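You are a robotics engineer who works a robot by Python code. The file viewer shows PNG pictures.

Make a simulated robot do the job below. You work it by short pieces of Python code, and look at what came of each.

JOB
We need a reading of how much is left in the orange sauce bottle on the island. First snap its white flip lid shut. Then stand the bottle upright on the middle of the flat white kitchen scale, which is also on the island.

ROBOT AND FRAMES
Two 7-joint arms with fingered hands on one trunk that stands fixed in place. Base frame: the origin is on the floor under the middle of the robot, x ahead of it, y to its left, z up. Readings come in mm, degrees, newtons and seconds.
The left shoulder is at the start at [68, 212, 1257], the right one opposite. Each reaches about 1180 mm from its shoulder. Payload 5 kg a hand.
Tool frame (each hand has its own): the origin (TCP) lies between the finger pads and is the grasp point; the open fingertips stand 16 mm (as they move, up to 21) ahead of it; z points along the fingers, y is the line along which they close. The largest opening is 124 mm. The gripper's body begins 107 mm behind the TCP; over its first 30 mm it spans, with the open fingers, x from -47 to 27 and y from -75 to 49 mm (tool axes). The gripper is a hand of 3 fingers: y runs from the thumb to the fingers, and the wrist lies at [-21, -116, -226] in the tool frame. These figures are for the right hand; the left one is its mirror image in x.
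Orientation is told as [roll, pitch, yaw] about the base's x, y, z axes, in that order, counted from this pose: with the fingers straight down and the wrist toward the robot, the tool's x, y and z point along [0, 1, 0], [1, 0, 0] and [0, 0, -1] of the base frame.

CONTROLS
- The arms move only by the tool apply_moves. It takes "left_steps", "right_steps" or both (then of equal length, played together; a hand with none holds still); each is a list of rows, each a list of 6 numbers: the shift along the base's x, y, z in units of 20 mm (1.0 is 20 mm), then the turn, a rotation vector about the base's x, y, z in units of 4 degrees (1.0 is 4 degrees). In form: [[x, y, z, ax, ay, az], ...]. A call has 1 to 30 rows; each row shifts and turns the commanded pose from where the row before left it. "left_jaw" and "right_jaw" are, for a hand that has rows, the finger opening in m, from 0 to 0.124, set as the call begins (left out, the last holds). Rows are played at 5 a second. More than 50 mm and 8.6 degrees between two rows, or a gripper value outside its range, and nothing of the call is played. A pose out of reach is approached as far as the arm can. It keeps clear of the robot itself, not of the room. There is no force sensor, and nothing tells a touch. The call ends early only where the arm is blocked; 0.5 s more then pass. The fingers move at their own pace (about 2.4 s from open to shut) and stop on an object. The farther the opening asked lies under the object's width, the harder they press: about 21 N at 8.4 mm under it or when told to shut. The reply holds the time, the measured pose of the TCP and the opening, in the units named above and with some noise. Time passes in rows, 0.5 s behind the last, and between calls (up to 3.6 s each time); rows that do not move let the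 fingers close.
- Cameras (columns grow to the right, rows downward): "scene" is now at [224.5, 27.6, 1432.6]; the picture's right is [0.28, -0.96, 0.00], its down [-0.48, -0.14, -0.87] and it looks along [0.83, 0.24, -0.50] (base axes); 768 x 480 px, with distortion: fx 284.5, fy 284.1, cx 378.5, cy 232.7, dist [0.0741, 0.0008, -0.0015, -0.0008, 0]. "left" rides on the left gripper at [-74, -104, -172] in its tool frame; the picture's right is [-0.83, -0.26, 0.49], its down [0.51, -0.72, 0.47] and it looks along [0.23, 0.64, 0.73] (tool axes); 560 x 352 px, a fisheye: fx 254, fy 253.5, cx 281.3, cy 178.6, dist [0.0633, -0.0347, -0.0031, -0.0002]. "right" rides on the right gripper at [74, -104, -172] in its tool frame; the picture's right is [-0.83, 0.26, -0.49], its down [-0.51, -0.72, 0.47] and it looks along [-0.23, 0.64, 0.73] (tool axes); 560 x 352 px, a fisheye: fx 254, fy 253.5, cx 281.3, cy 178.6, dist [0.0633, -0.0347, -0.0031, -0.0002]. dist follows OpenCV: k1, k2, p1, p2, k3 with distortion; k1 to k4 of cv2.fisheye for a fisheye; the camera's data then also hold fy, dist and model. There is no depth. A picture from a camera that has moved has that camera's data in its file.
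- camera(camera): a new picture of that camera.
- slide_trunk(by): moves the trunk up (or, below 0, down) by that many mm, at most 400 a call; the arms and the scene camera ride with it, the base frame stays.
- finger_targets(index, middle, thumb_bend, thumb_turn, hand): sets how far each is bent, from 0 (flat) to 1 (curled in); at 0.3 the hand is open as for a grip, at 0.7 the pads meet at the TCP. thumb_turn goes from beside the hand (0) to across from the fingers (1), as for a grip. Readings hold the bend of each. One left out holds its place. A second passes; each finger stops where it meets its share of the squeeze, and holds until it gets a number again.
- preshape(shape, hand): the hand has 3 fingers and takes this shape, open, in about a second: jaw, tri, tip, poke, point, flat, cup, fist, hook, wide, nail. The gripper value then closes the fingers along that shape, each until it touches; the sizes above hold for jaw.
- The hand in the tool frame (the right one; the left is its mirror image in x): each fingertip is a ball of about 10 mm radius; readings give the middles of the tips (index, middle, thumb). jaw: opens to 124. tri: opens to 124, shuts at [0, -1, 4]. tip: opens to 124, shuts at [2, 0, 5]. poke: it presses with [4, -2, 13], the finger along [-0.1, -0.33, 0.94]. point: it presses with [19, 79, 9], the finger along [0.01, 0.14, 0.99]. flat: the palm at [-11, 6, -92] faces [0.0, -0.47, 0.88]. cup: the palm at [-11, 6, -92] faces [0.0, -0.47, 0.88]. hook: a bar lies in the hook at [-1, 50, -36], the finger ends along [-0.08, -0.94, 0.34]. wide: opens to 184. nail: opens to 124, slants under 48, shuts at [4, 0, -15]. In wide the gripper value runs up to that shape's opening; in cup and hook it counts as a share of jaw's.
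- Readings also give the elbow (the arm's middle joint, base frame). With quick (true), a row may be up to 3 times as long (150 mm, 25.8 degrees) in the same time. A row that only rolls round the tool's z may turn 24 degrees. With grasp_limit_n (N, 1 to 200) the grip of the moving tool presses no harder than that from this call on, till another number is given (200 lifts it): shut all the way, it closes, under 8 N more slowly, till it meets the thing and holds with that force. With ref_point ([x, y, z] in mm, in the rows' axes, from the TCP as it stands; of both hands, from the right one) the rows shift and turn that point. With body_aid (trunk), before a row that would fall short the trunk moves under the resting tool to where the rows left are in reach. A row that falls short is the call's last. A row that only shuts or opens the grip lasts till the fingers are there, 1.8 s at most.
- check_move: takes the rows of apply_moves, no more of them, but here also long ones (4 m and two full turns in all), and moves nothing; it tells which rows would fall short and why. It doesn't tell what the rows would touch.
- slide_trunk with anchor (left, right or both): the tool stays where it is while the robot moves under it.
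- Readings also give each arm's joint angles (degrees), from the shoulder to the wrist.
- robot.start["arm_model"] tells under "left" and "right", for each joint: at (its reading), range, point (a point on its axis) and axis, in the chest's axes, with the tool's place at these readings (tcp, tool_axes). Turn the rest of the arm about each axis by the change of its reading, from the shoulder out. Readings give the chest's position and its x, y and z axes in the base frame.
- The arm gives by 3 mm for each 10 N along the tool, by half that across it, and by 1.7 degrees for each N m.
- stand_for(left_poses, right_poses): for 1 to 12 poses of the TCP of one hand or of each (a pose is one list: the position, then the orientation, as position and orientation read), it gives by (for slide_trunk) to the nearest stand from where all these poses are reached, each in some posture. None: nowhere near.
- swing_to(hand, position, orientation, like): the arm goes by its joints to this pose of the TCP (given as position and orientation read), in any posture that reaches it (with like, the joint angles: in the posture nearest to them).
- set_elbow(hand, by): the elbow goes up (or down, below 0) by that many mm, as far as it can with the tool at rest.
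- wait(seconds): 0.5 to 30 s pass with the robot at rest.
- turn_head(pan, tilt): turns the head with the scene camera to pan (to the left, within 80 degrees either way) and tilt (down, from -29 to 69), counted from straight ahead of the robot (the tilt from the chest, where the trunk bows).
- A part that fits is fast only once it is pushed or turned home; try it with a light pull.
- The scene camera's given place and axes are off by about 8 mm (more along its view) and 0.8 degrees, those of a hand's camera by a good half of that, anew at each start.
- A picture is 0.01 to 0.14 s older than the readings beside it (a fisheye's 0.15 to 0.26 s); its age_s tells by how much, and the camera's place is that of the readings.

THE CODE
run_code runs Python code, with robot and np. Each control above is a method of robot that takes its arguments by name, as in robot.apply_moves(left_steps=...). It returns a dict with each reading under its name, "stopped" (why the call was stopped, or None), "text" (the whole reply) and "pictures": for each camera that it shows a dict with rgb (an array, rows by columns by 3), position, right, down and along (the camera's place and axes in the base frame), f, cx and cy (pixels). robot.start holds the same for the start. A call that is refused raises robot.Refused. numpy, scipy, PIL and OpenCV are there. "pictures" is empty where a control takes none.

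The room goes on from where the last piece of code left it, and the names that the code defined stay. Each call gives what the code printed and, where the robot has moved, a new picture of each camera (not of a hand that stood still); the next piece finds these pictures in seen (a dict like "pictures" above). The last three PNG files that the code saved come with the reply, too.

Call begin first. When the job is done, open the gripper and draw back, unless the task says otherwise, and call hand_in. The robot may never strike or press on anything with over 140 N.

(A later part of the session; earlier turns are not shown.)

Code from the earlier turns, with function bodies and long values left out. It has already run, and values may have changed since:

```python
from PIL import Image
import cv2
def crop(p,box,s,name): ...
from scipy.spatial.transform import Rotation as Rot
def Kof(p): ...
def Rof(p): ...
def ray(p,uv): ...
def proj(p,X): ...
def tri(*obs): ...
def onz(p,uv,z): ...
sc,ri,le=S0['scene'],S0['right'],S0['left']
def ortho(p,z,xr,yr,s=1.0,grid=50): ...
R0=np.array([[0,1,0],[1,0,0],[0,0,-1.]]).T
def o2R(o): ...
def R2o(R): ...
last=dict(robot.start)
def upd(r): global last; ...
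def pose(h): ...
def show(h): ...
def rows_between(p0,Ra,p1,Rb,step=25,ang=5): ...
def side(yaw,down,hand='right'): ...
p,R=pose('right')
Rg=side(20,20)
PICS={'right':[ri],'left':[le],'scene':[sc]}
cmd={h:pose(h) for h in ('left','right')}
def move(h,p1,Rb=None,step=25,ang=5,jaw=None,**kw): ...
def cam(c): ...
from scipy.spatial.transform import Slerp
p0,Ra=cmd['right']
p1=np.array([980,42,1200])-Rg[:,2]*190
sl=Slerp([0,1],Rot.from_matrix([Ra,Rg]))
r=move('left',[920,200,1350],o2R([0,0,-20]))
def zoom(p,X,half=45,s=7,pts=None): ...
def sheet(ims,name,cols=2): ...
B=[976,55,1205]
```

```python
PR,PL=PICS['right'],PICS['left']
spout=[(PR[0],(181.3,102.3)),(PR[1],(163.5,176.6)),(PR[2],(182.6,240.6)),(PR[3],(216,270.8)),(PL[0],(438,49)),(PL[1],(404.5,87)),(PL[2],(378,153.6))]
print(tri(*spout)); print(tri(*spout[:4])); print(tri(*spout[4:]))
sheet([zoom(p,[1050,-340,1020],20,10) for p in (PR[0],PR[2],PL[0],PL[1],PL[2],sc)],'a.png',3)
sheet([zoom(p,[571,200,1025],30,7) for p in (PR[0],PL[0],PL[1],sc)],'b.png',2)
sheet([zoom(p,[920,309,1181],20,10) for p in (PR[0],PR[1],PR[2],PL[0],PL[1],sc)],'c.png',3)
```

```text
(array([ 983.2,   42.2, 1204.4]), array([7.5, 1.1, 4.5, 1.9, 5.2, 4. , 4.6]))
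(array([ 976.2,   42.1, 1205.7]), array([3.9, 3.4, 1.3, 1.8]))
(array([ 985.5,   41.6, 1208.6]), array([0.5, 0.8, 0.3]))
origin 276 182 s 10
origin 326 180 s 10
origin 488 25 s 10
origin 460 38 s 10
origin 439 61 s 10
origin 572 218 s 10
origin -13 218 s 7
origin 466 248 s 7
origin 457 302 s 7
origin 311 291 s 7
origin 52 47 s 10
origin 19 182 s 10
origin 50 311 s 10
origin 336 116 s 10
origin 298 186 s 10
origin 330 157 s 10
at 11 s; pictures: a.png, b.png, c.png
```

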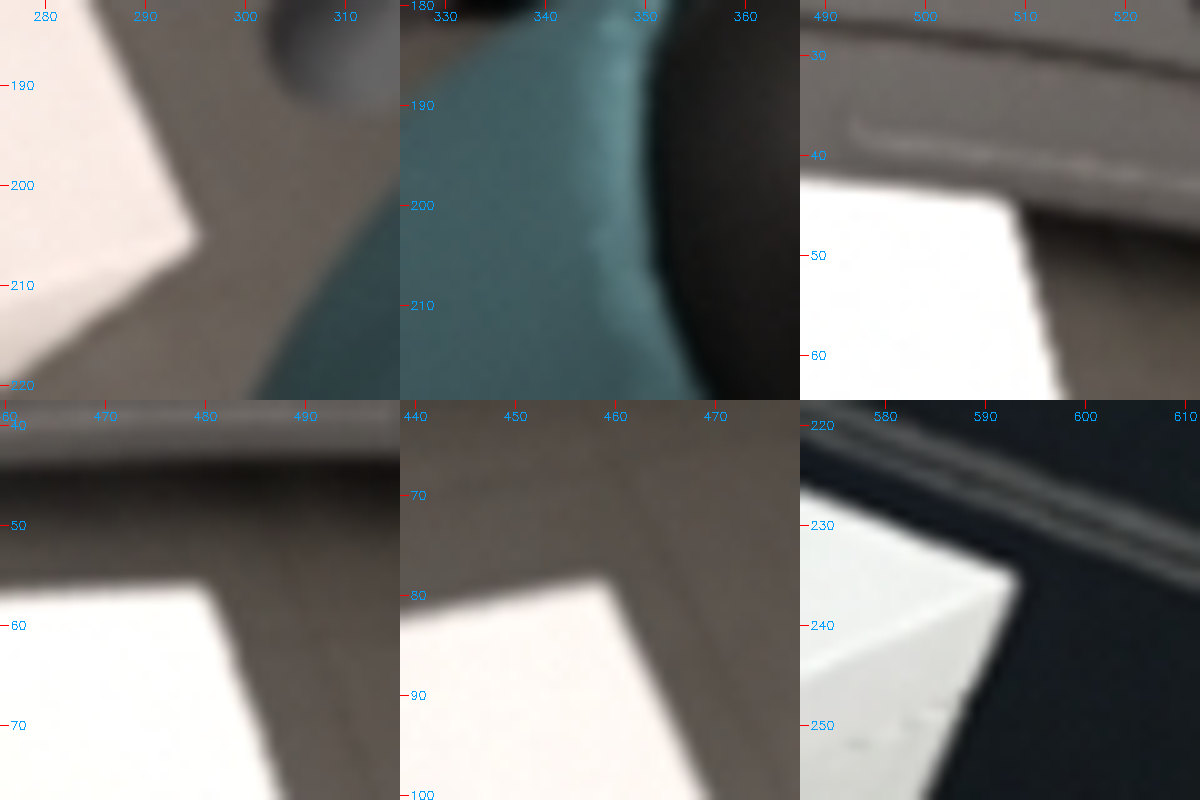

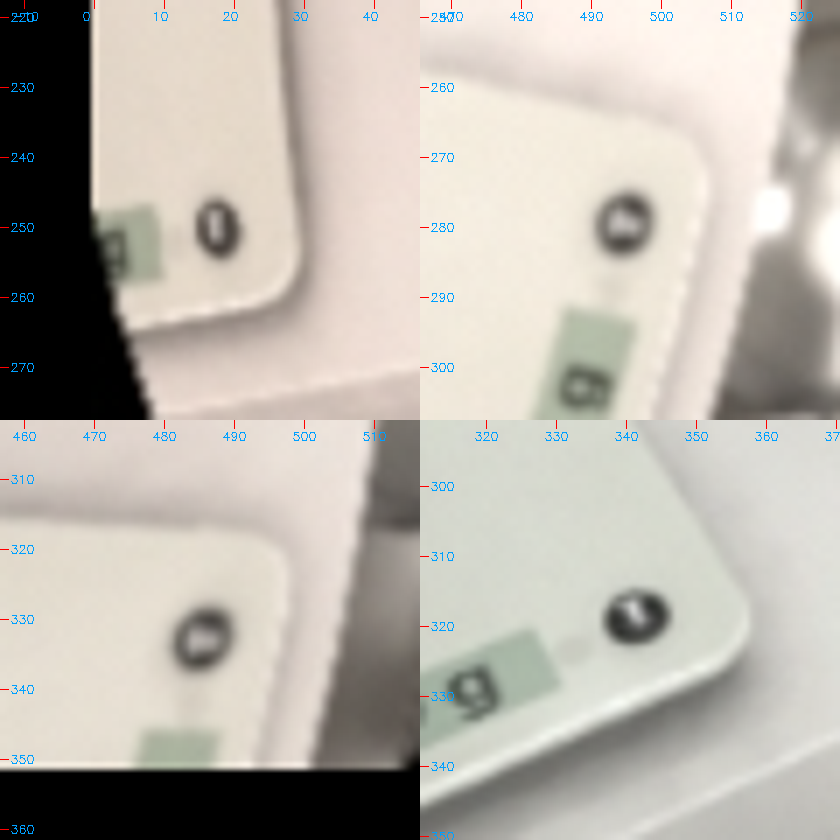

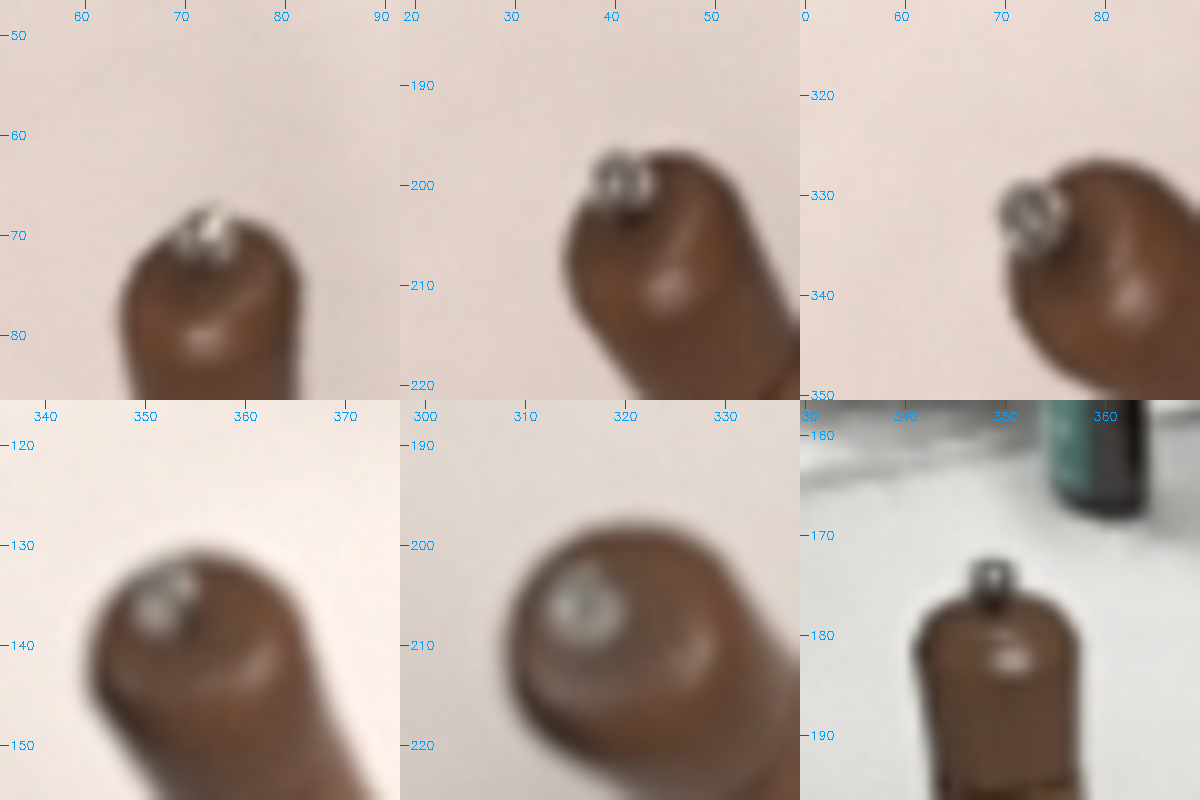

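```python
from scipy.optimize import least_squares
tracks=[
 [('right',0,(181.3,102.3)),('right',1,(163.5,176.6)),('right',2,(182.6,240.6)),('right',3,(216,270.8)),('left',0,(438,49)),('left',1,(404.5,87)),('left',2,(378,153.6)),('scene',0,(452,166.3))],
 [('right',0,(295.4,205.3)),('left',0,(508.7,44.6)),('left',1,(480.2,56)),('left',2,(459,78.3)),('scene',0,(593.4,235))],
 [('right',0,(17.6,250.2)),('left',0,(494.7,279.5)),('left',1,(485.5,332.8)),('scene',0,(341.4,318.7))],
 [('right',0,(72.3,70)),('right',1,(40.6,199.7)),('right',2,(72.7,332.2)),('left',0,(352,135.5)),('left',1,(316,206.3)),('scene',0,(348.8,174.3))],
]
sift=cv2.SIFT_create(contrastThreshold=0.02)
def feats(c,p):
    g=cv2.cvtColor(p['rgb'],cv2.COLOR_RGB2GRAY); g=cv2.createCLAHE(2.0,(4,4)).apply(g); g=cv2.resize(g,None,fx=2,fy=2,interpolation=cv2.INTER_CUBIC)
    k,d=sift.detectAndCompute(g,None); return np.array([(np.array(a.pt)+.5)/2-.5 for a in k]),d
def automatch(keys):
    F={k:feats(k[0],PICS[k[0]][k[1]]) for k in keys}; out=[]
    for i,a in enumerate(keys):
        for b in keys[i+1:]:
            ms=cv2.BFMatcher().knnMatch(F[a][1],F[b][1],k=2); n=0
            pa,pb=PICS[a[0]][a[1]],PICS[b[0]][b[1]]
            for m,m2 in ms:
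                if m.distance>0.72*m2.distance: continue
                ua,ub=F[a][0][m.queryIdx],F[b][0][m.trainIdx]
                if a[0]==b[0] and np.linalg.norm(ua-ub)<4: continue
                X,e=tri((pa,ua),(pb,ub))
                if (X-pa['position'])@pa['along']<150 or np.linalg.norm(X)>8000: continue
                if np.linalg.norm(proj(pa,X)[0]-ua)>5 or np.linalg.norm(proj(pb,X)[0]-ub)>5: continue
                out.append([(a[0],a[1],tuple(ua)),(b[0],b[1],tuple(ub))]); n+=1
            if n: print(a,b,n,end='; ')
    return out
keys=[(c,i) for c in PICS for i in range(len(PICS[c]))]
auto=automatch(keys); print(len(auto))
CAL={c:np.zeros(6) for c in PICS}
def fix(c,p,v=None):
    v=CAL[c] if v is None else v
    R=Rof(p); R2=R@Rot.from_rotvec(v[3:],degrees=True).as_matrix()
    q=dict(p); q['position']=np.array(p['position'])+R@v[:3]; q['right'],q['down'],q['along']=R2.T; return q
def camray(p,uv):
    o,d=ray(p,uv); return Rof(p).T@d
def BA(tracks,auto):
    T=[[(c,i,camray(PICS[c][i],uv)) for c,i,uv in t] for t in tracks+auto]
    W=[1.5]*len(tracks)+[1]*len(auto)
    keys=sorted({(c,i) for t in T for c,i,_ in t}); cs=['right','left','scene']
    ki=np.array([keys.index((c,i)) for t in T for c,i,_ in t]); ti=np.array([j for j,t in enumerate(T) for _ in t]); D=np.array([d for t in T for _,_,d in t]); w=np.array(W)[ti]
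    def f(x,ret=False):
        P=[]
        for j,(c,i) in enumerate(keys):
            v=x[6*cs.index(c):6*cs.index(c)+6]+x[18+6*j:24+6*j]; P.append(fix(c,PICS[c][i],v))
        O=np.array([p['position'] for p in P])[ki]; d=np.einsum('nij,nj->ni',np.array([Rof(p) for p in P])[ki],D); d/=np.linalg.norm(d,axis=1)[:,None]
        M=np.eye(3)-d[:,:,None]*d[:,None,:]; A=np.zeros((len(T),3,3)); b=np.zeros((len(T),3))
        np.add.at(A,ti,M); np.add.at(b,ti,np.einsum('nij,nj->ni',M,O)); X=np.linalg.solve(A,b[...,None])[...,0]
        v=X[ti]-O; e=np.einsum('nij,nj->ni',M,v)/np.linalg.norm(v,axis=1)[:,None]*254
        if ret: return X,np.linalg.norm(e,axis=1)
        e=e*w[:,None]/0.5; n=np.linalg.norm(e,axis=1)[:,None]+1e-9; e=e*np.sqrt(np.log1p(n**2/2)*2)/n
        pri=np.r_[x[:18]/np.array([3,3,4,.35,.35,.35]*2+[5,5,8,.6,.6,.6]),x[18:]/np.tile([.7,.7,.7,.12,.12,.12],len(keys))]
        return np.r_[e.ravel(),pri]
    s=least_squares(f,np.zeros(18+6*len(keys)),max_nfev=40)
    cov=np.linalg.inv(s.jac.T@s.jac); sd=np.sqrt(np.diag(cov))
    for j,c in enumerate(cs): CAL[c]=s.x[6*j:6*j+6]; print(c,np.round(CAL[c],2).tolist(),np.round(sd[6*j:6*j+6],2).tolist())
    X,e=f(s.x,True); print('median px',np.median(e))
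    for j in range(len(tracks)): print(X[j],e[ti==j])
    return X
X=BA(tracks,auto)
```

```text
('right', 0) ('right', 1) 81; ('right', 0) ('right', 2) 56; ('right', 0) ('right', 3) 32; ('right', 0) ('left', 0) 1; ('right', 0) ('left', 1) 11; ('right', 0) ('left', 2) 12; ('right', 0) ('scene', 0) 15; ('right', 1) ('right', 2) 133; ('right', 1) ('right', 3) 85; ('right', 1) ('left', 0) 19; ('right', 1) ('left', 1) 34; ('right', 1) ('left', 2) 44; ('right', 1) ('scene', 0) 29; ('right', 2) ('right', 3) 193; ('right', 2) ('left', 0) 20; ('right', 2) ('left', 1) 46; ('right', 2) ('left', 2) 54; ('right', 2) ('scene', 0) 38; ('right', 3) ('left', 0) 13; ('right', 3) ('left', 1) 30; ('right', 3) ('left', 2) 61; ('right', 3) ('scene', 0) 24; ('left', 0) ('left', 1) 52; ('left', 0) ('left', 2) 19; ('left', 0) ('scene', 0) 19; ('left', 1) ('left', 2) 53; ('left', 1) ('scene', 0) 22; ('left', 2) ('scene', 0) 25; 1221
right [0.94, -4.57, -5.73, -0.15, 0.07, 0.04] [1.19, 1.03, 2.39, 0.11, 0.1, 0.19]
left [2.99, -2.78, 2.07, -0.44, -0.16, 0.3] [1.77, 1.55, 2.3, 0.13, 0.14, 0.18]
scene [-3.02, -2.9, -3.48, -0.75, 0.13, 0.92] [2.05, 2.48, 2.89, 0.18, 0.16, 0.2]
median px 0.14401918742418382
[ 983.5   43.4 1204.2] [1.  0.6 0.1 0.3 0.5 0.2 2.8 0.7]
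[1054.2 -349.4 1008.5] [0.7 0.2 0.3 1.2 0.2]
[ 570.2  205.1 1024.5] [0.2 0.2 0.  0.1]
[ 923.9  312.7 1178.9] [0.3 0.2 0.2 0.6 0.6 0.3]
at 11 s; pictures: none, as the robot has not moved
```

```python
FR=[fix('right',p) for p in PICS['right']]; FL=[fix('left',p) for p in PICS['left']]; FS=fix('scene',sc)
sheet([ortho(FL[0],1024,(440,760),(140,460),2,50),ortho(FS,1024,(440,760),(140,460),2,50)],'a.png')
print('lid tip',tri((FR[0],(164.5,88.5)),(FR[1],(140.3,170.8)),(FR[2],(155.6,247)),(FR[3],(190.5,287.5))))
sheet([zoom(p,[983,43,1110],60,5) for p in (FR[0],FR[1],FR[2],FL[0],FL[1],FS)],'b.png',3)
```

```text
lid tip (array([ 960.5,   79.9, 1235. ]), array([2.5, 4.2, 3. , 0.8]))
origin 114 69 s 5
origin 110 151 s 5
origin 145 212 s 5
origin 382 21 s 5
origin 351 59 s 5
origin 388 139 s 5
at 11 s; pictures: a.png, b.png
```

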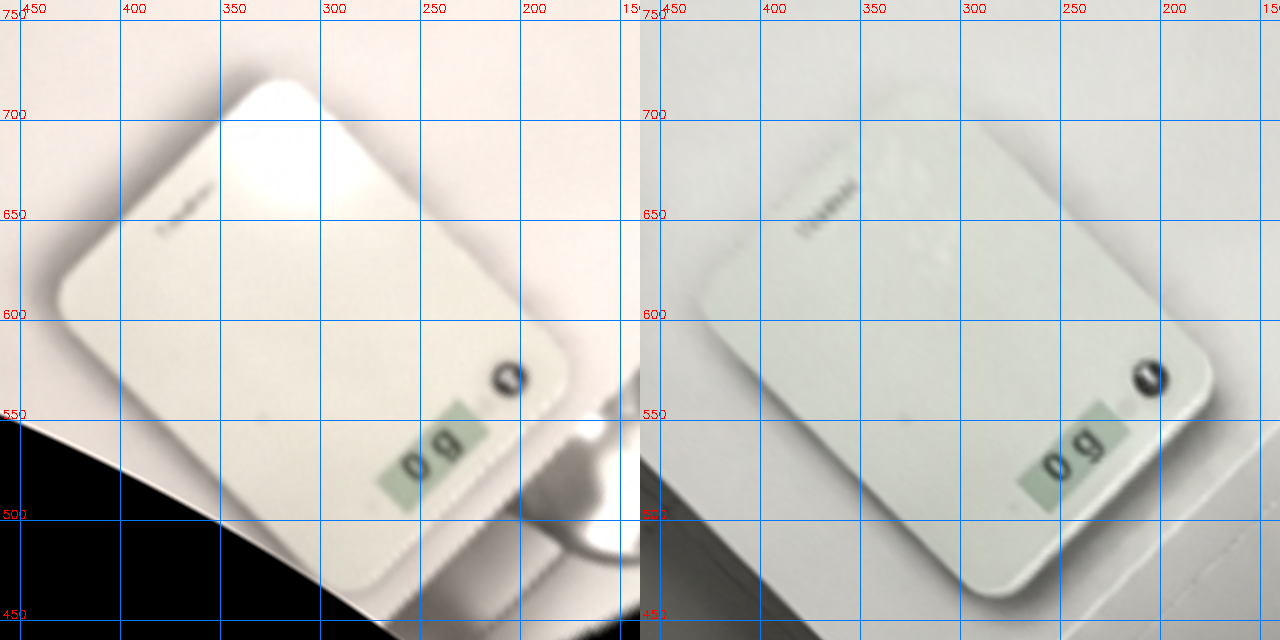

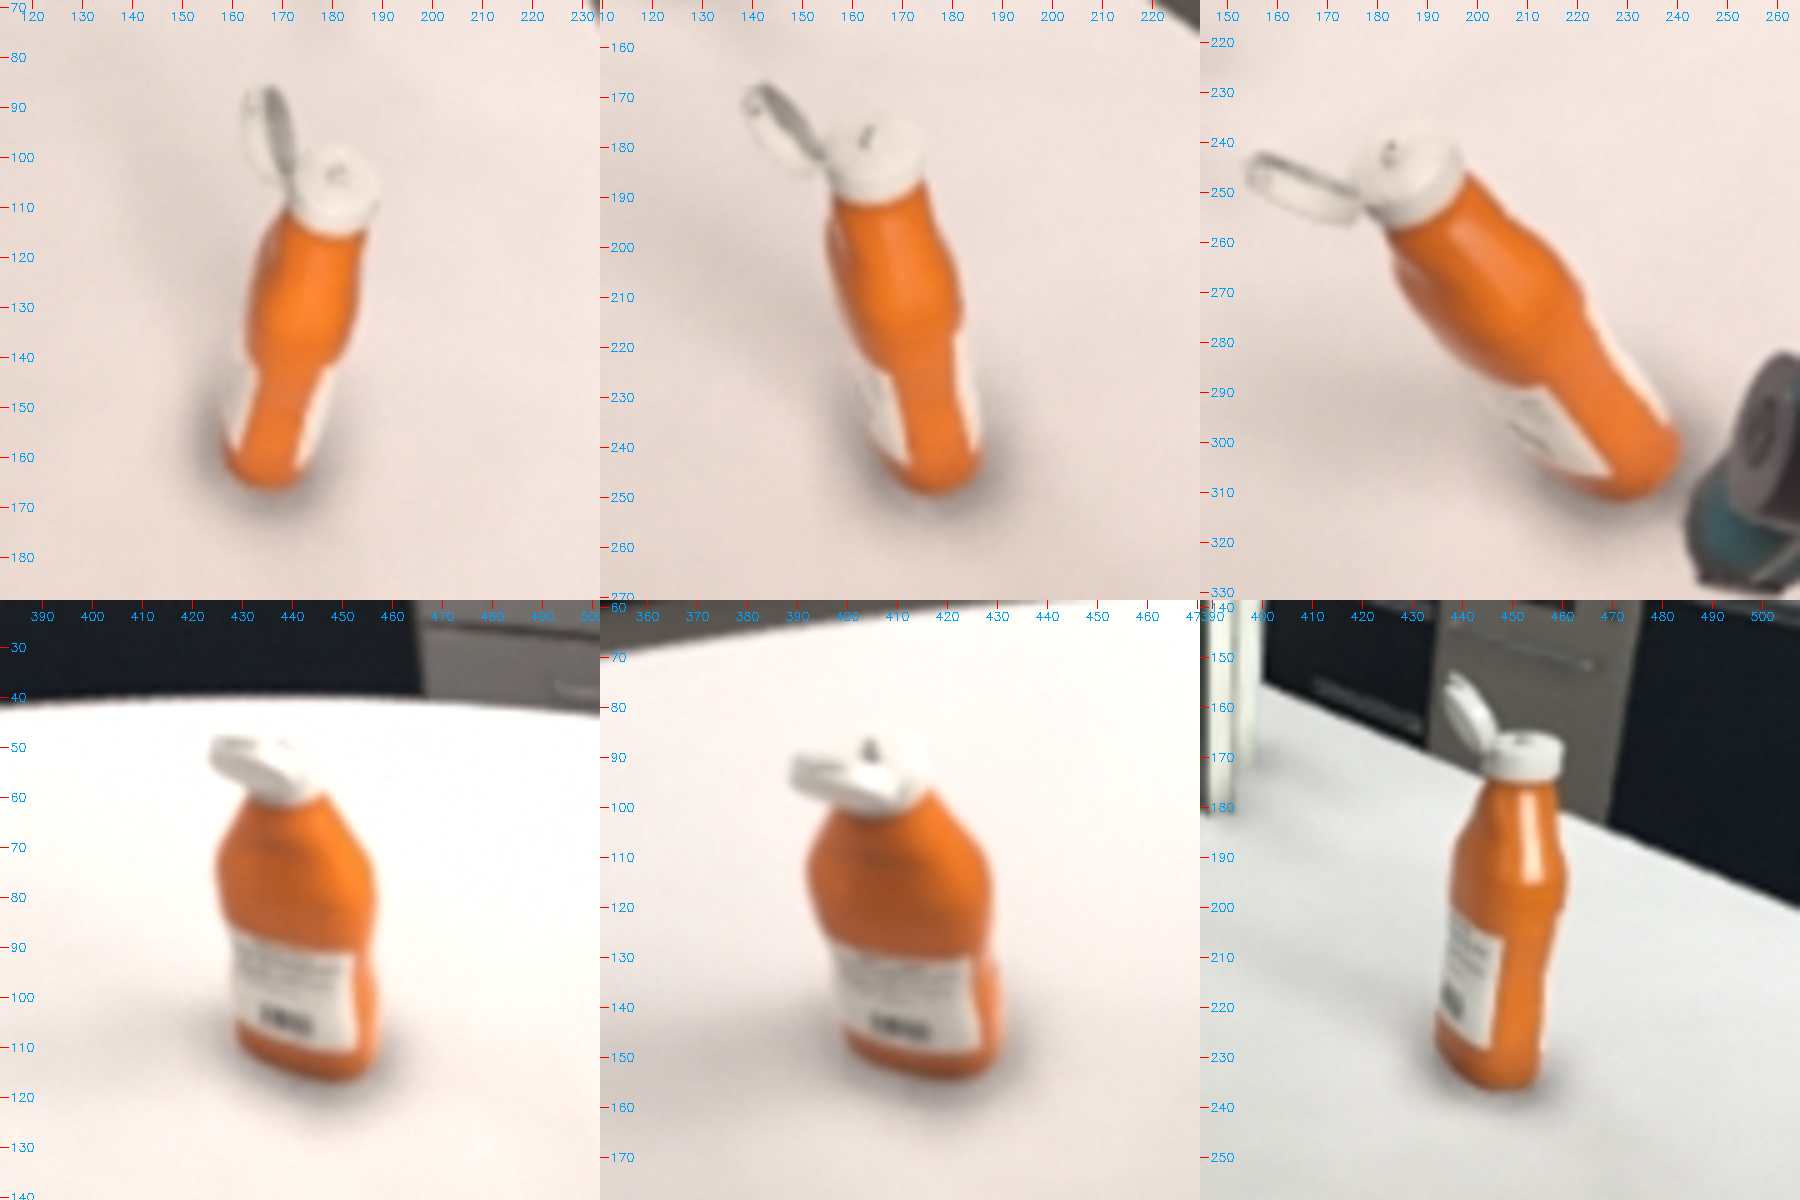

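```python
a=tri((FR[0],(165,142)),(FR[1],(167.5,225.5)),(FR[2],(213.5,289)),(FL[0],(452.3,91.2)),(FL[1],(425.3,130)),(FS,(448.3,206.3)));print(a)
b=tri((FR[0],(177,141.5)),(FR[1],(180.3,218)),(FR[2],(221,274.5)));print(b)
print('barcode',tri((FL[0],(438.8,104.7)),(FL[1],(410.5,144)),(FS,(438,218))))
print('low corner',tri((FR[0],(161,159)),(FR[1],(171.5,244)),(FR[2],(226.8,307)),(FL[0],(452.5,110.7)),(FL[1],(426.2,148)),(FS,(445.3,228.4))))
print('lid tip',tri((FR[0],(164.5,88.5)),(FR[1],(140.3,170.8)),(FR[2],(155.6,247)),(FR[3],(190.5,287.5)),(FL[2],(365,168.5)),(FL[1],(393,91.5)),(FL[0],(428,49)),(FS,(438.5,154))))
# visual hull slices
def mask(p):
    r=p['rgb'].astype(float); return np.clip(((r[...,0]-r[...,2])-25)/60,0,1).astype(np.float32)
views=[FR[0],FR[1],FR[2],FR[3],FL[0],FL[1],FL[2],FS]
ims=[]
for z in (1110,1125,1140,1155,1170,1180):
    H=None
    for p in views:
        q=dict(p); q['rgb']=np.repeat((mask(p)*255).astype(np.uint8)[...,None],3,2)
        if p is FR[3] and z<1165: continue
        if p is FL[2] and z>1130: continue
        o=ortho(q,z,(923,1043),(-17,103),3,0); H=o if H is None else np.minimum(H,o)
    cv2.putText(H,str(z),(5,20),0,.6,(255,0,0)); cv2.circle(H,(180,180),2,(255,0,0),-1); ims.append(H)
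    yy,xx=np.nonzero((H[...,1]>128)); P=np.c_[1043-yy/3,103-xx/3]; w,v=np.linalg.eigh(np.cov(P.T)); print(z,P.mean(0),4*np.sqrt(w),np.degrees(np.arctan(v[1,1]/v[0,1])))
sheet(ims,'a.png',3)
```

```text
(array([ 944. ,   41.8, 1104.8]), array([1.4, 3.7, 2.8, 1.7, 0.9, 1.7]))
(array([ 950.8,   15.7, 1121.8]), array([2. , 4. , 2.1]))
barcode (array([ 972.2,   65.9, 1052. ]), array([1.4, 0.5, 1.1]))
low corner (array([ 944.1,   42.5, 1036.2]), array([3.6, 3.9, 2.8, 1.4, 1.6, 1.8]))
lid tip (array([ 966.5,   81.4, 1233.1]), array([5.3, 1.7, 4.8, 0.6, 3.5, 2. , 1.7, 3.8]))
1110 [985.1  42.7] [49.5 92.9] 21.091185676775364
1125 [976.8  43.4] [52.9 84.6] 26.843489563501535
1140 [972.9  42.3] [52.9 78.9] 10.590623234080905
1155 [964.7  42.6] [44.6 64.1] 0.39400494876916325
1170 [957.6  44.3] [31.9 51.9] -9.728609063540453
1180 [953.2  46.3] [21.5 39.2] -11.194376100317308
at 11 s; pictures: a.png
```

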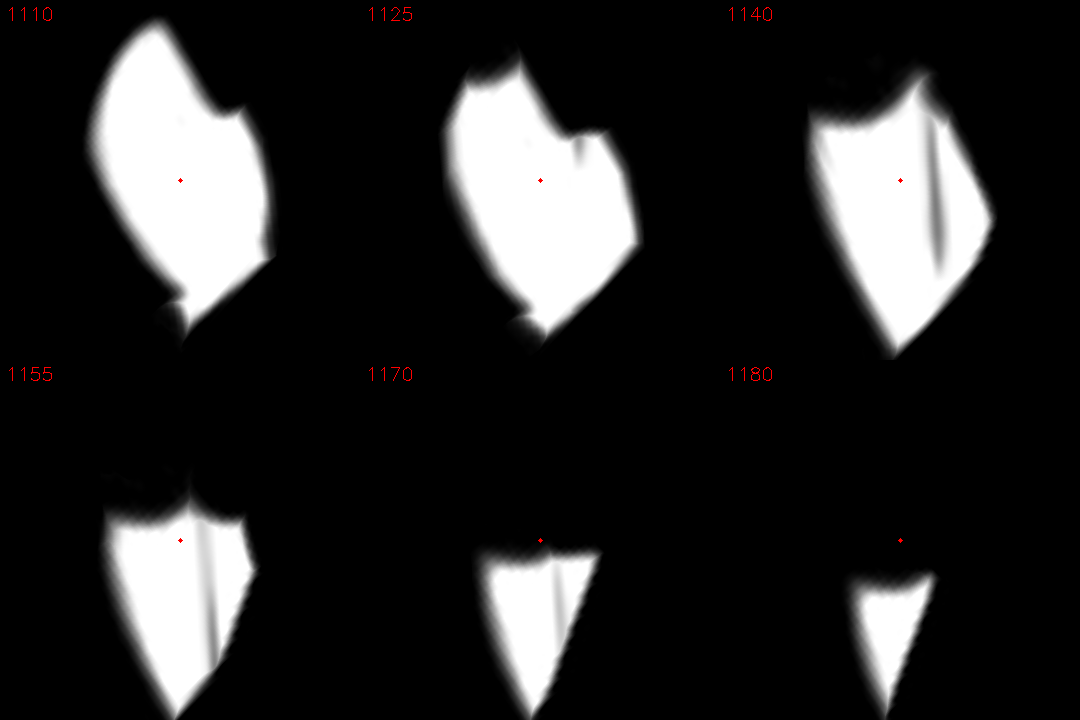

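```python
C=np.array([983.5,43.4,0]); YAW=25
u=np.array([np.cos(np.radians(YAW)),np.sin(np.radians(YAW)),0]); n=np.array([-u[1],u[0],0]); ez=np.array([0,0,1.])
Rg=side(YAW,20); G=C+ez*1100
p0,Ra=cmd['right']
pre=G-u*120+ez*70
rows=rows_between(p0,Ra,pre,Rg)+rows_between(pre,Rg,G,Rg)
print(robot.check_move(right_steps=rows)['text'])
r=move('right',pre,Rg,step=20)
p=fix('right',cam('right'))
sheet([zoom(p,[983,43,1150],90,5)],'a.png',1)
```

```text
every row is in reach
right fingertips at the last pose, as now bent (base frame): [[1020.0, -19.0, 1106.0], [1013.0, -23.0, 1082.0], [955.0, 109.0, 1098.0]]
right err [-0.2 -1.8 -0.7] rot [-0.   0.  -0.1]
right [ 874.5   -9.1 1169.3] [ 70.    0.  -65.1] w 123.9 q [ 94.3  27.1 -69.  107.6   0.7 -93.1 152.2] elb [ 483.8 -398.7 1117.5]
origin 129 165 s 5
at 12 s; pictures: scene, right, a.png
```

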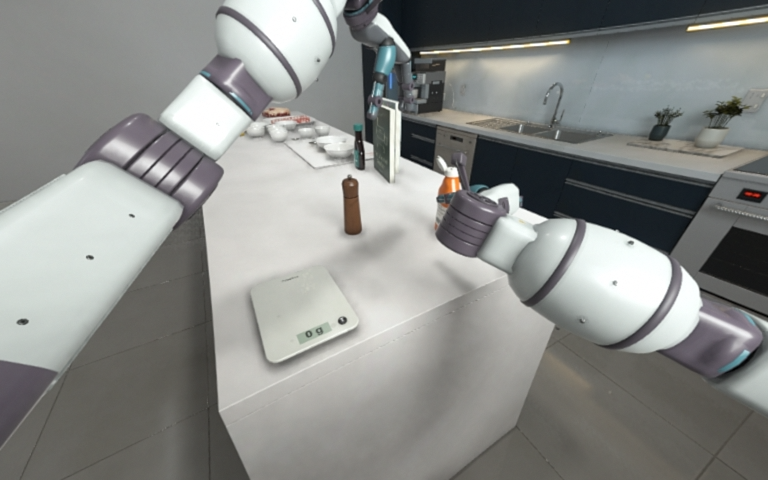

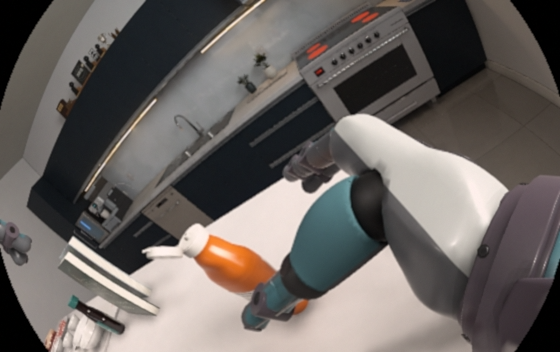

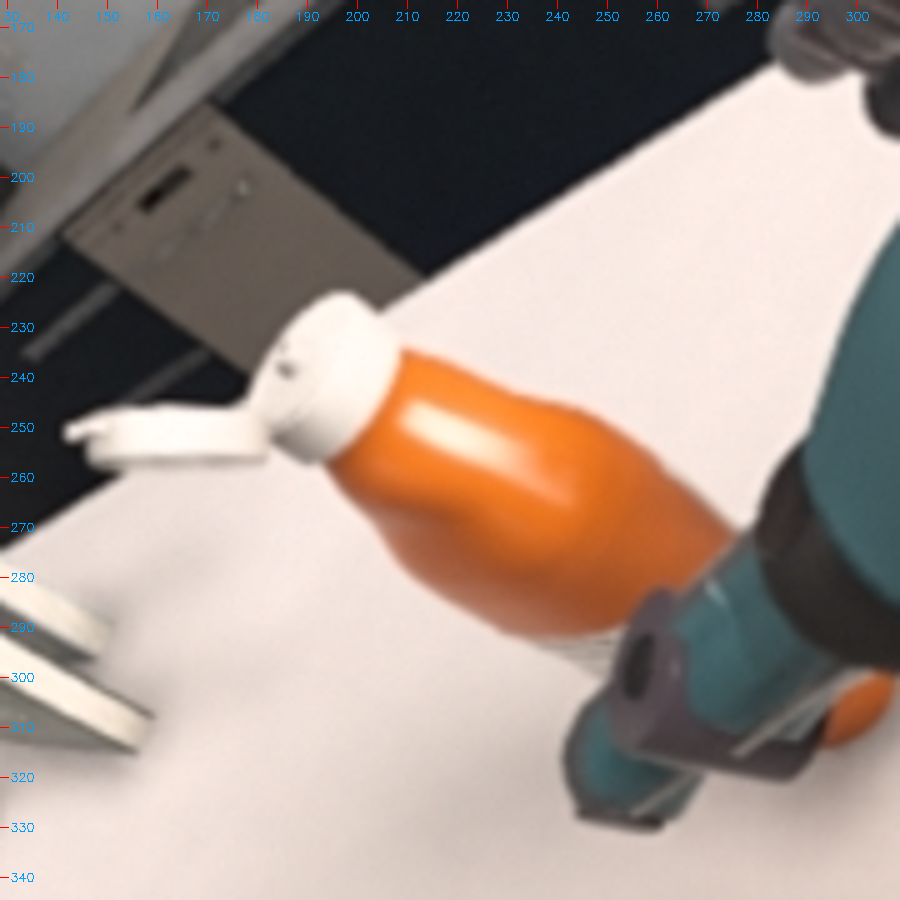

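```python
def plane(p,O,e1,e2,r1,r2,s=5,grid=10):
    a=np.arange(r1[0],r1[1],1/s); b=np.arange(r2[1],r2[0],-1/s); A,Bm=np.meshgrid(a,b)
    P=np.array(O)+A.ravel()[:,None]*e1+Bm.ravel()[:,None]*e2
    uv=proj(p,P).astype(np.float32).reshape(A.shape+(2,)); im=cv2.remap(p['rgb'],uv[...,0],uv[...,1],cv2.INTER_CUBIC)
    ov=im.copy()
    for x in range(int(np.ceil(r1[0]/grid)*grid),int(r1[1]),grid):
        c=int((x-r1[0])*s); cv2.line(ov,(c,0),(c,im.shape[0]),(0,120,255),1)
    for y in range(int(np.ceil(r2[0]/grid)*grid),int(r2[1]),grid):
        c=int((r2[1]-y)*s); cv2.line(ov,(0,c),(im.shape[1],c),(0,120,255),1)
    im=cv2.addWeighted(im,.65,ov,.35,0)
    for x in range(int(np.ceil(r1[0]/grid)*grid),int(r1[1]),grid): cv2.putText(im,str(x),(int((x-r1[0])*s)+1,12),0,0.38,(255,0,0))
    for y in range(int(np.ceil(r2[0]/grid)*grid),int(r2[1]),grid): cv2.putText(im,str(y),(1,int((r2[1]-y)*s)-2),0,0.38,(255,0,0))
    return im
def lidview(p): return plane(p,C,-n,ez,(-70,50),(1150,1270),6)
pA=p
r=move('right',G-u*85+ez*10,Rg,step=15); pB=fix('right',cam('right'))
r=move('right',G,Rg,step=12); pC=fix('right',cam('right'))
pD=fix('left',cam('left'))
sheet([lidview(pA),lidview(pB),lidview(pC),lidview(FS)],'a.png')
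sheet([zoom(pD,[983,43,1120],70,6)],'b.png',1)
```

```text
right err [-0.3 -1.6  0.7] rot [-0.   0.1 -0.1]
right [ 906.2    5.9 1110.7] [ 69.9   0.  -65.1] w 123.9 q [ 89.   23.7 -68.2 100.7  -5.2 -87.6 152.4] elb [ 475.1 -373.2 1074.9]
right err [-1.6  0.1 -1.1] rot [-0.   0.1 -0.1]
right [ 981.9   43.5 1098.9] [ 69.9   0.  -65.1] w 123.9 q [ 91.9  16.4 -68.9  85.1  -5.4 -79.9 153. ] elb [ 500.3 -312.2 1087.1]
origin 318 112 s 6
at 16 s; pictures: scene, right, a.png, b.png
```

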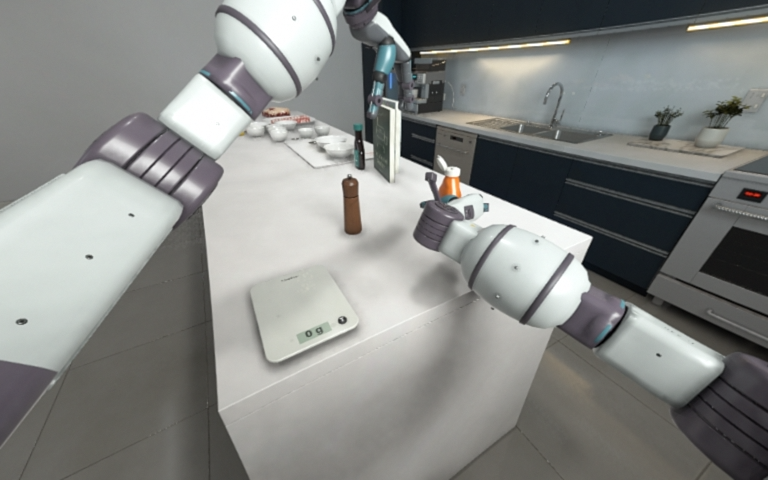

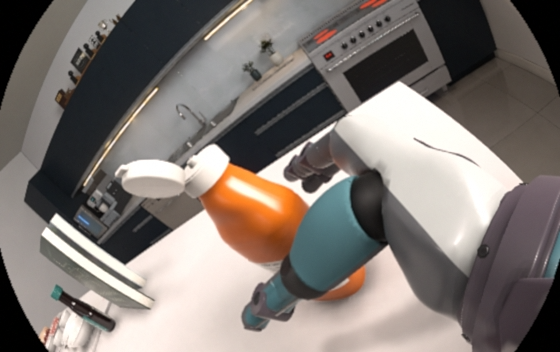

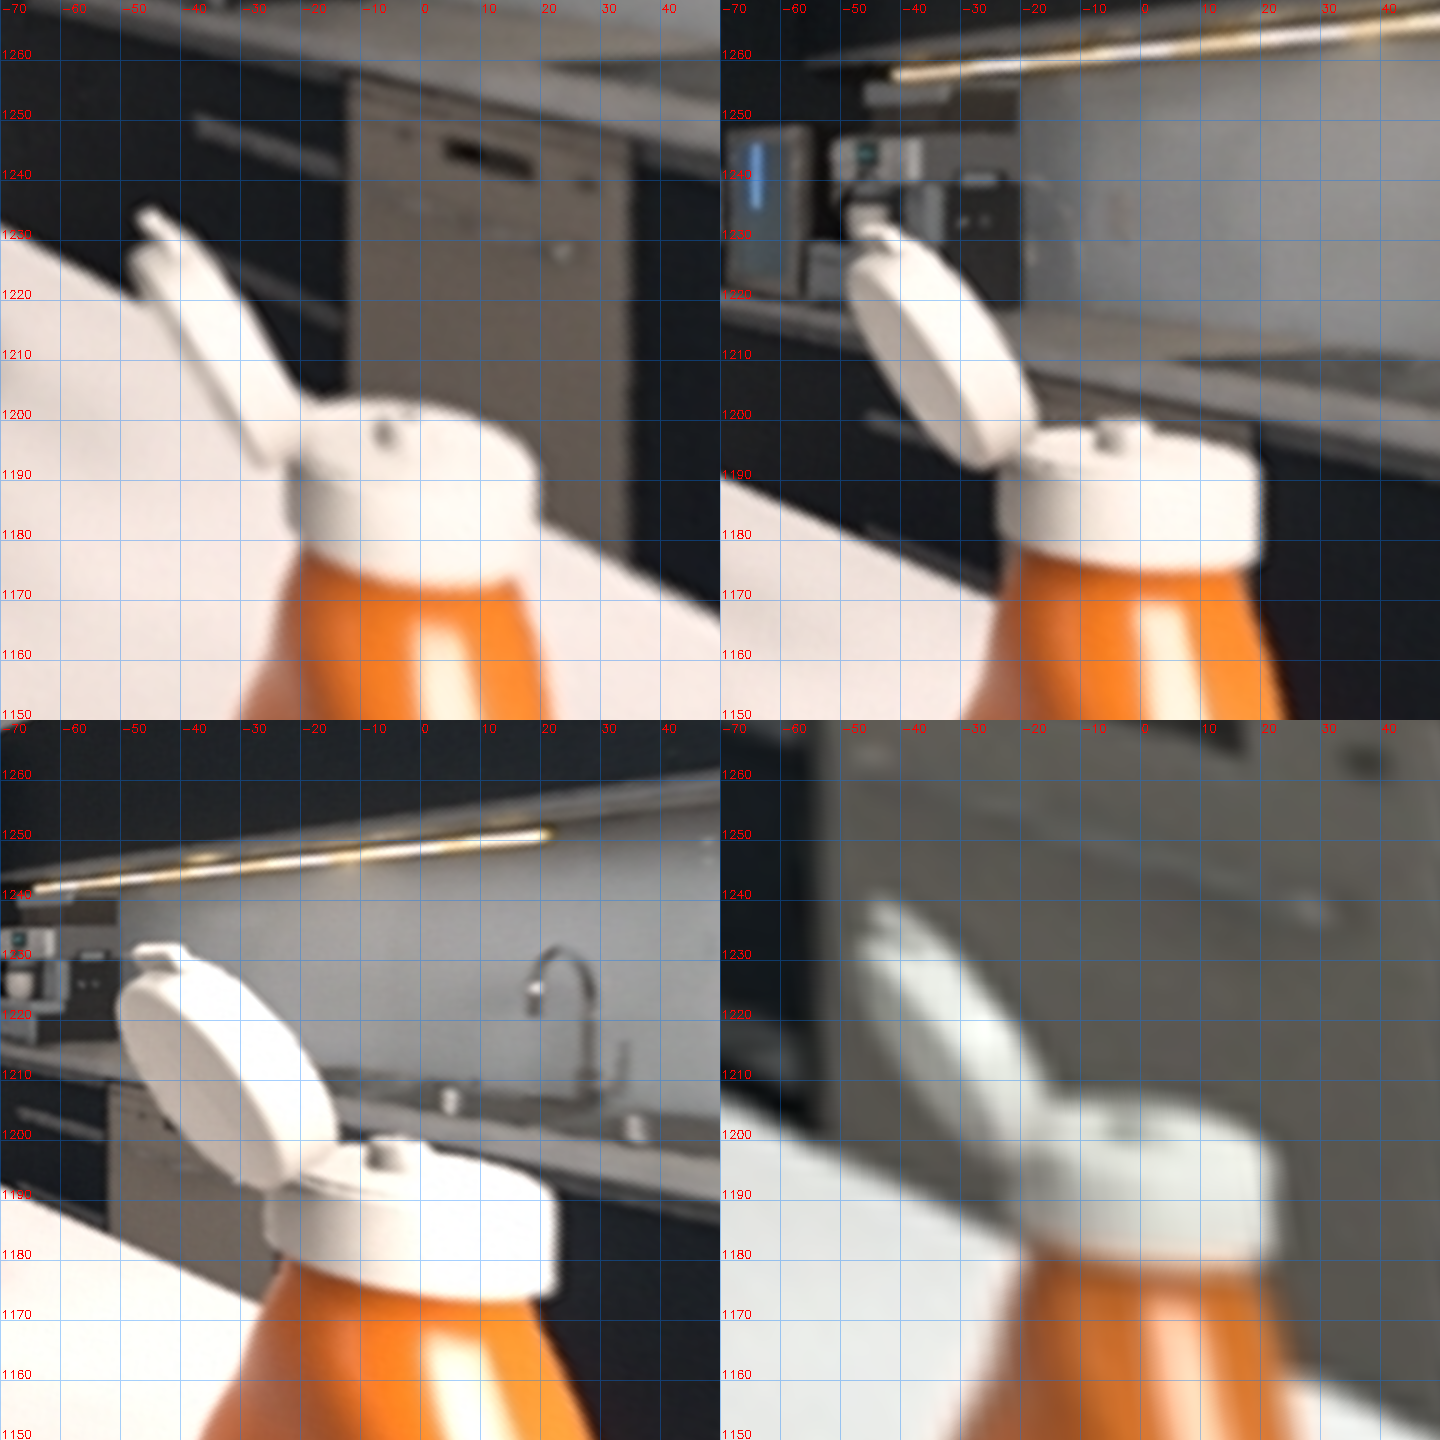

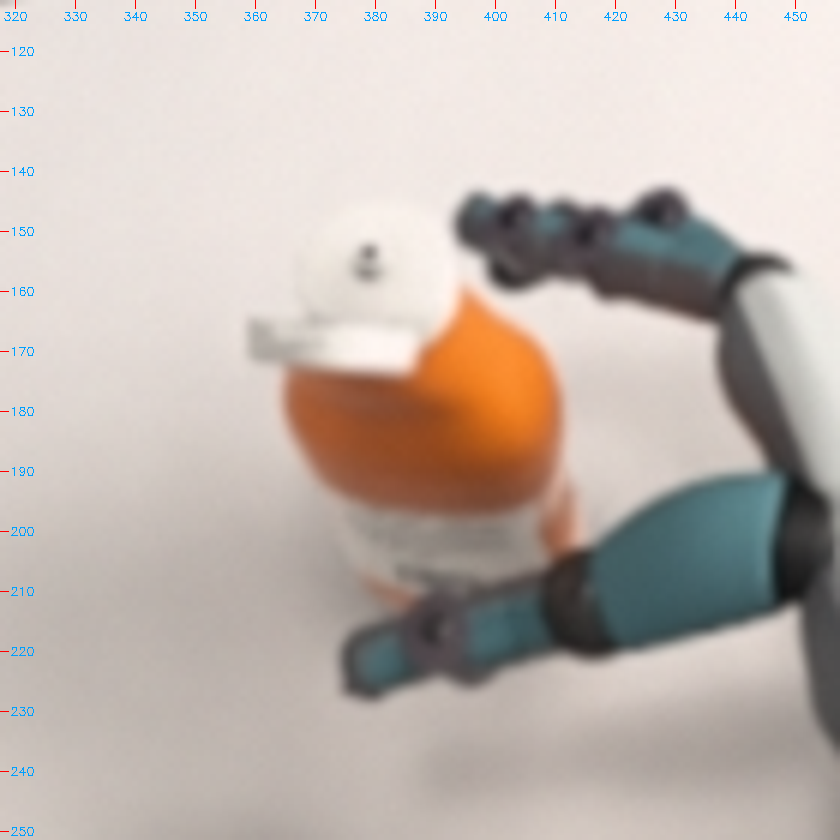

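```python
r=move('right',G+u*3,Rg,jaw=0.075,grasp_limit_n=10)
r=upd(robot.apply_moves(right_steps=[[0]*6]*8,right_jaw=0.0,grasp_limit_n=10)); print(r['text'])
pE=fix('right',cam('right')); pF=fix('left',cam('left'))
sheet([lidview(pC),lidview(pE)],'a.png')
sheet([zoom(pF,[983,43,1120],70,6)],'b.png',1)
```

```text
right err [-1.2 -0.8 -2. ] rot [-0.   0.1 -0.1]
right [ 985.    43.9 1098. ] [ 69.9   0.  -65.1] w 111.5 q [ 91.9  16.1 -68.9  84.5  -5.5 -79.6 152.9] elb [ 503.4 -311.6 1087.6]
t: 20.5
left_position: [922.0, 199.5, 1348.0]
left_orientation: [-0.1, 0.0, -19.8]
left_width: 123.8
left_shape: jaw
left_bend: [0.3, 0.3, 0.3, 0.97]
left_fingertips: [[-9.0, 71.3, 4.4], [15.5, 71.8, 4.7], [0.6, -72.7, 2.5]]
left_joint angles: [118.9, 28.3, -50.6, 64.4, 65.9, -91.6, 9.0]
left_elbow: [500.4, 414.9, 1309.8]
right_position: [985.5, 43.4, 1098.0]
right_orientation: [69.9, 0.0, -65.1]
right_width: 44.8
right_shape: jaw
right_bend: [0.57, 0.56, 0.55, 1.0]
right_fingertips: [[8.2, 29.2, 4.7], [-14.9, 30.7, 3.7], [-0.1, -34.3, 3.4]]
right_joint angles: [91.9, 16.1, -68.9, 84.4, -5.5, -79.5, 152.9]
right_elbow: [503.4, -311.6, 1087.6]
right joints allow a turn about the tool's z of: [100.0, -220.0]
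trunk travel left (down, up): [-454.0, 109.0]
chest position: [48.6, -1.3, 1269.1]
chest axes: [[0.9041, 0.0, -0.4274], [0.0, 1.0, 0.0001], [0.4274, -0.0001, 0.9041]]
head pan, tilt: [16.1, 29.7]
origin 318 112 s 6
at 21 s; pictures: scene, right, a.png, b.png
```

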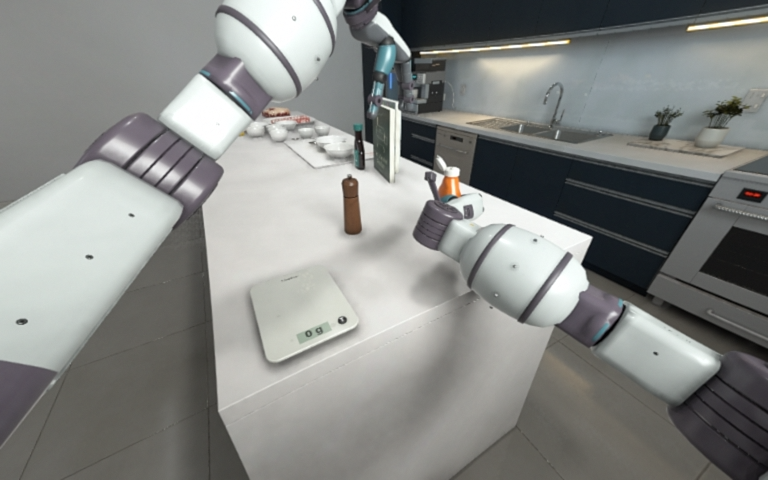

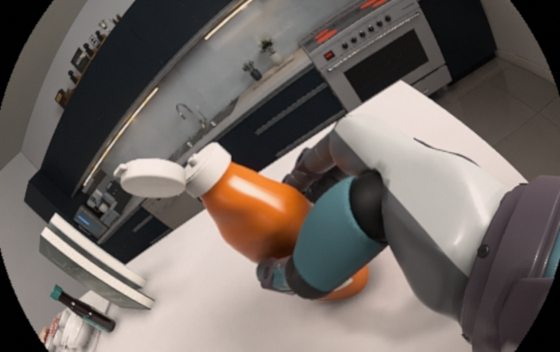

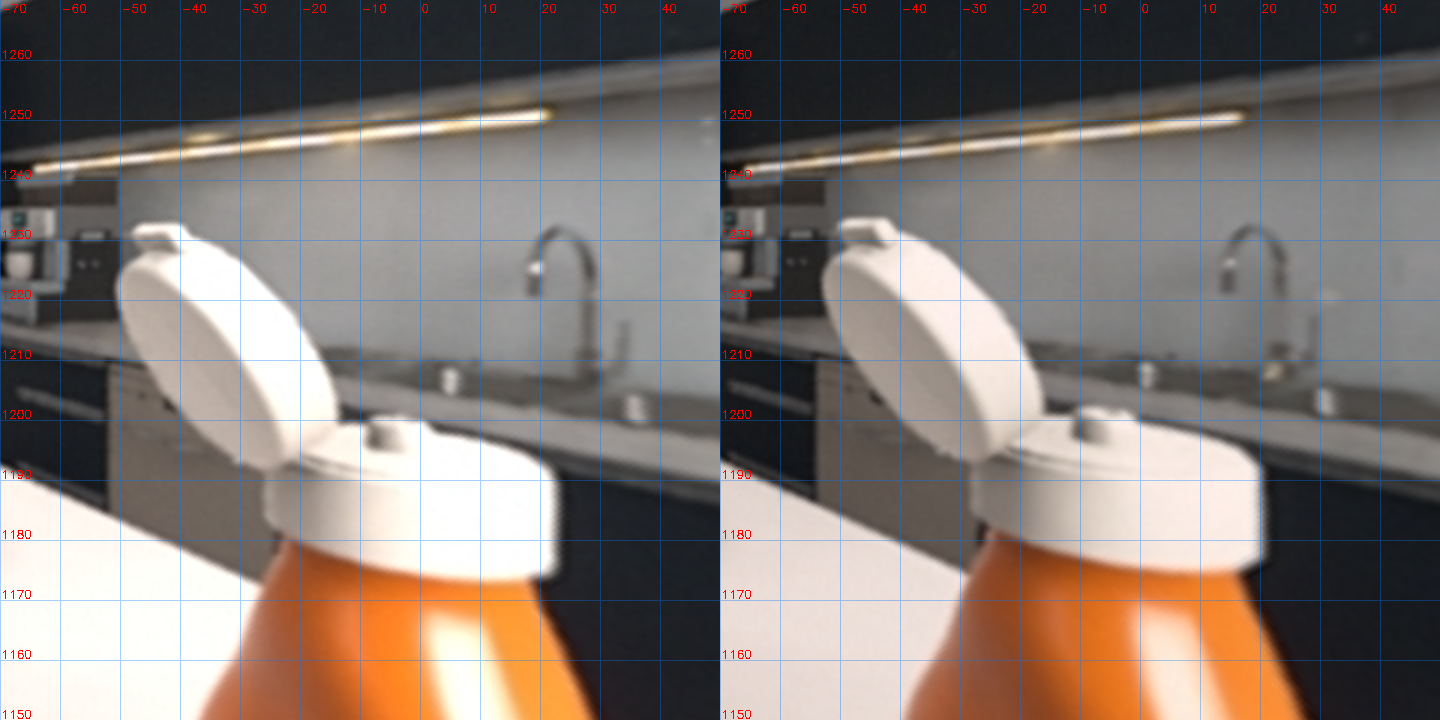

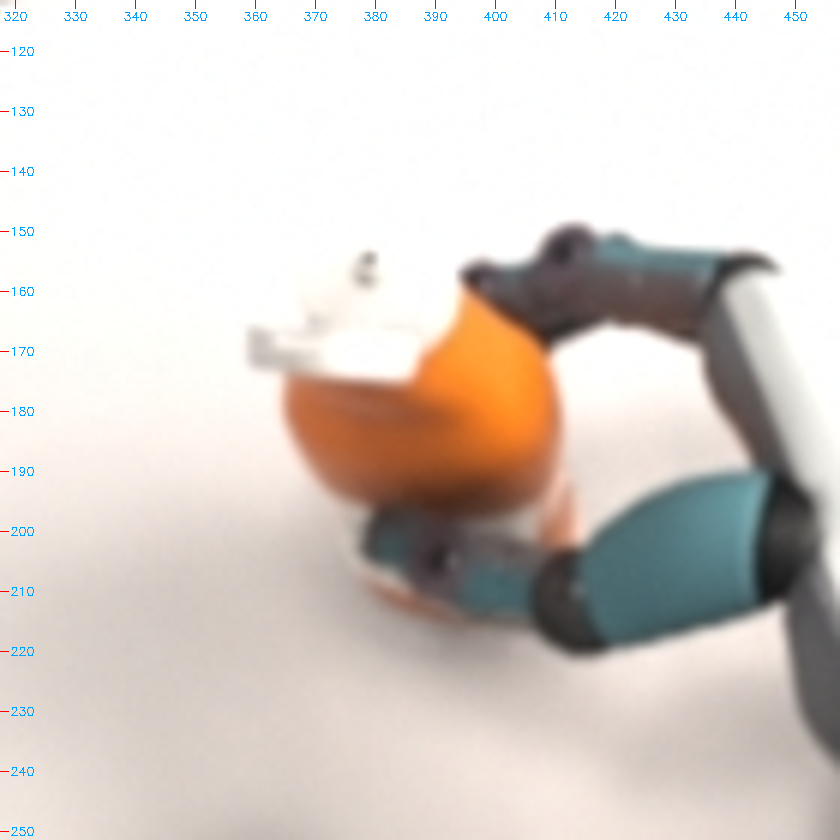

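```python
r=upd(robot.preshape(shape='poke',hand='left')); print(r['left_fingertips'],r['left_bend'],r['left_width'])
C=np.array([984.,45.5,0])
RL=Rot.from_rotvec(-u*10,degrees=True).as_matrix()@o2R([0,-5,-25])
print(R2o(RL),'finger dir',np.round(RL@np.array([.1,-.33,.94]),2).tolist(), (RL@np.array([.1,-.33,.94]))@n)
tip=np.array(r['left_fingertips'][0])
def tcp_for(ball,R=None): 
    R=RL if R is None else R
    return np.array(ball)-R@tip
def P(a,z,b=0): return C+n*a+u*b+ez*z
p0,Ra=cmd['left']
print(robot.check_move(left_steps=rows_between(p0,Ra,tcp_for(P(75,1290)),RL)+rows_between(tcp_for(P(75,1290)),RL,tcp_for(P(-12,1205)),RL))['text'])
r=move('left',tcp_for(P(75,1290)),RL,step=20)
print(r['left_fingertips'])
```

```text
[[-3.9, 5.6, 6.1], [12.9, -3.5, -54.4], [-17.0, -0.6, -43.6]] [0.68, 0.92, 1.0, 0.9] 0.0
[-6.567792850184187, -12.612002987529744, -23.991239652492464] finger dir [-0.11, 0.04, -0.99] 0.08190070168763415
every row is in reach
left fingertips at the last pose, as now bent (base frame): [[990.0, 35.0, 1205.0], [979.0, 66.0, 1259.0], [971.0, 36.0, 1252.0]]
left err [ 1.2 -0.1 -0.8] rot [-0.2  0.2  0. ]
left [ 949.3  120.3 1293.5] [ -6.8 -12.5 -23.9] w 0.0 q [108.6  27.6 -45.8  72.   65.1 -76.2  11.8] elb [ 502.8  409.4 1236.5]
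[[-4.5, 1.0, 4.3], [13.2, -4.8, -55.9], [-8.3, -4.4, -49.1]]
at 25 s; pictures: scene, left
```

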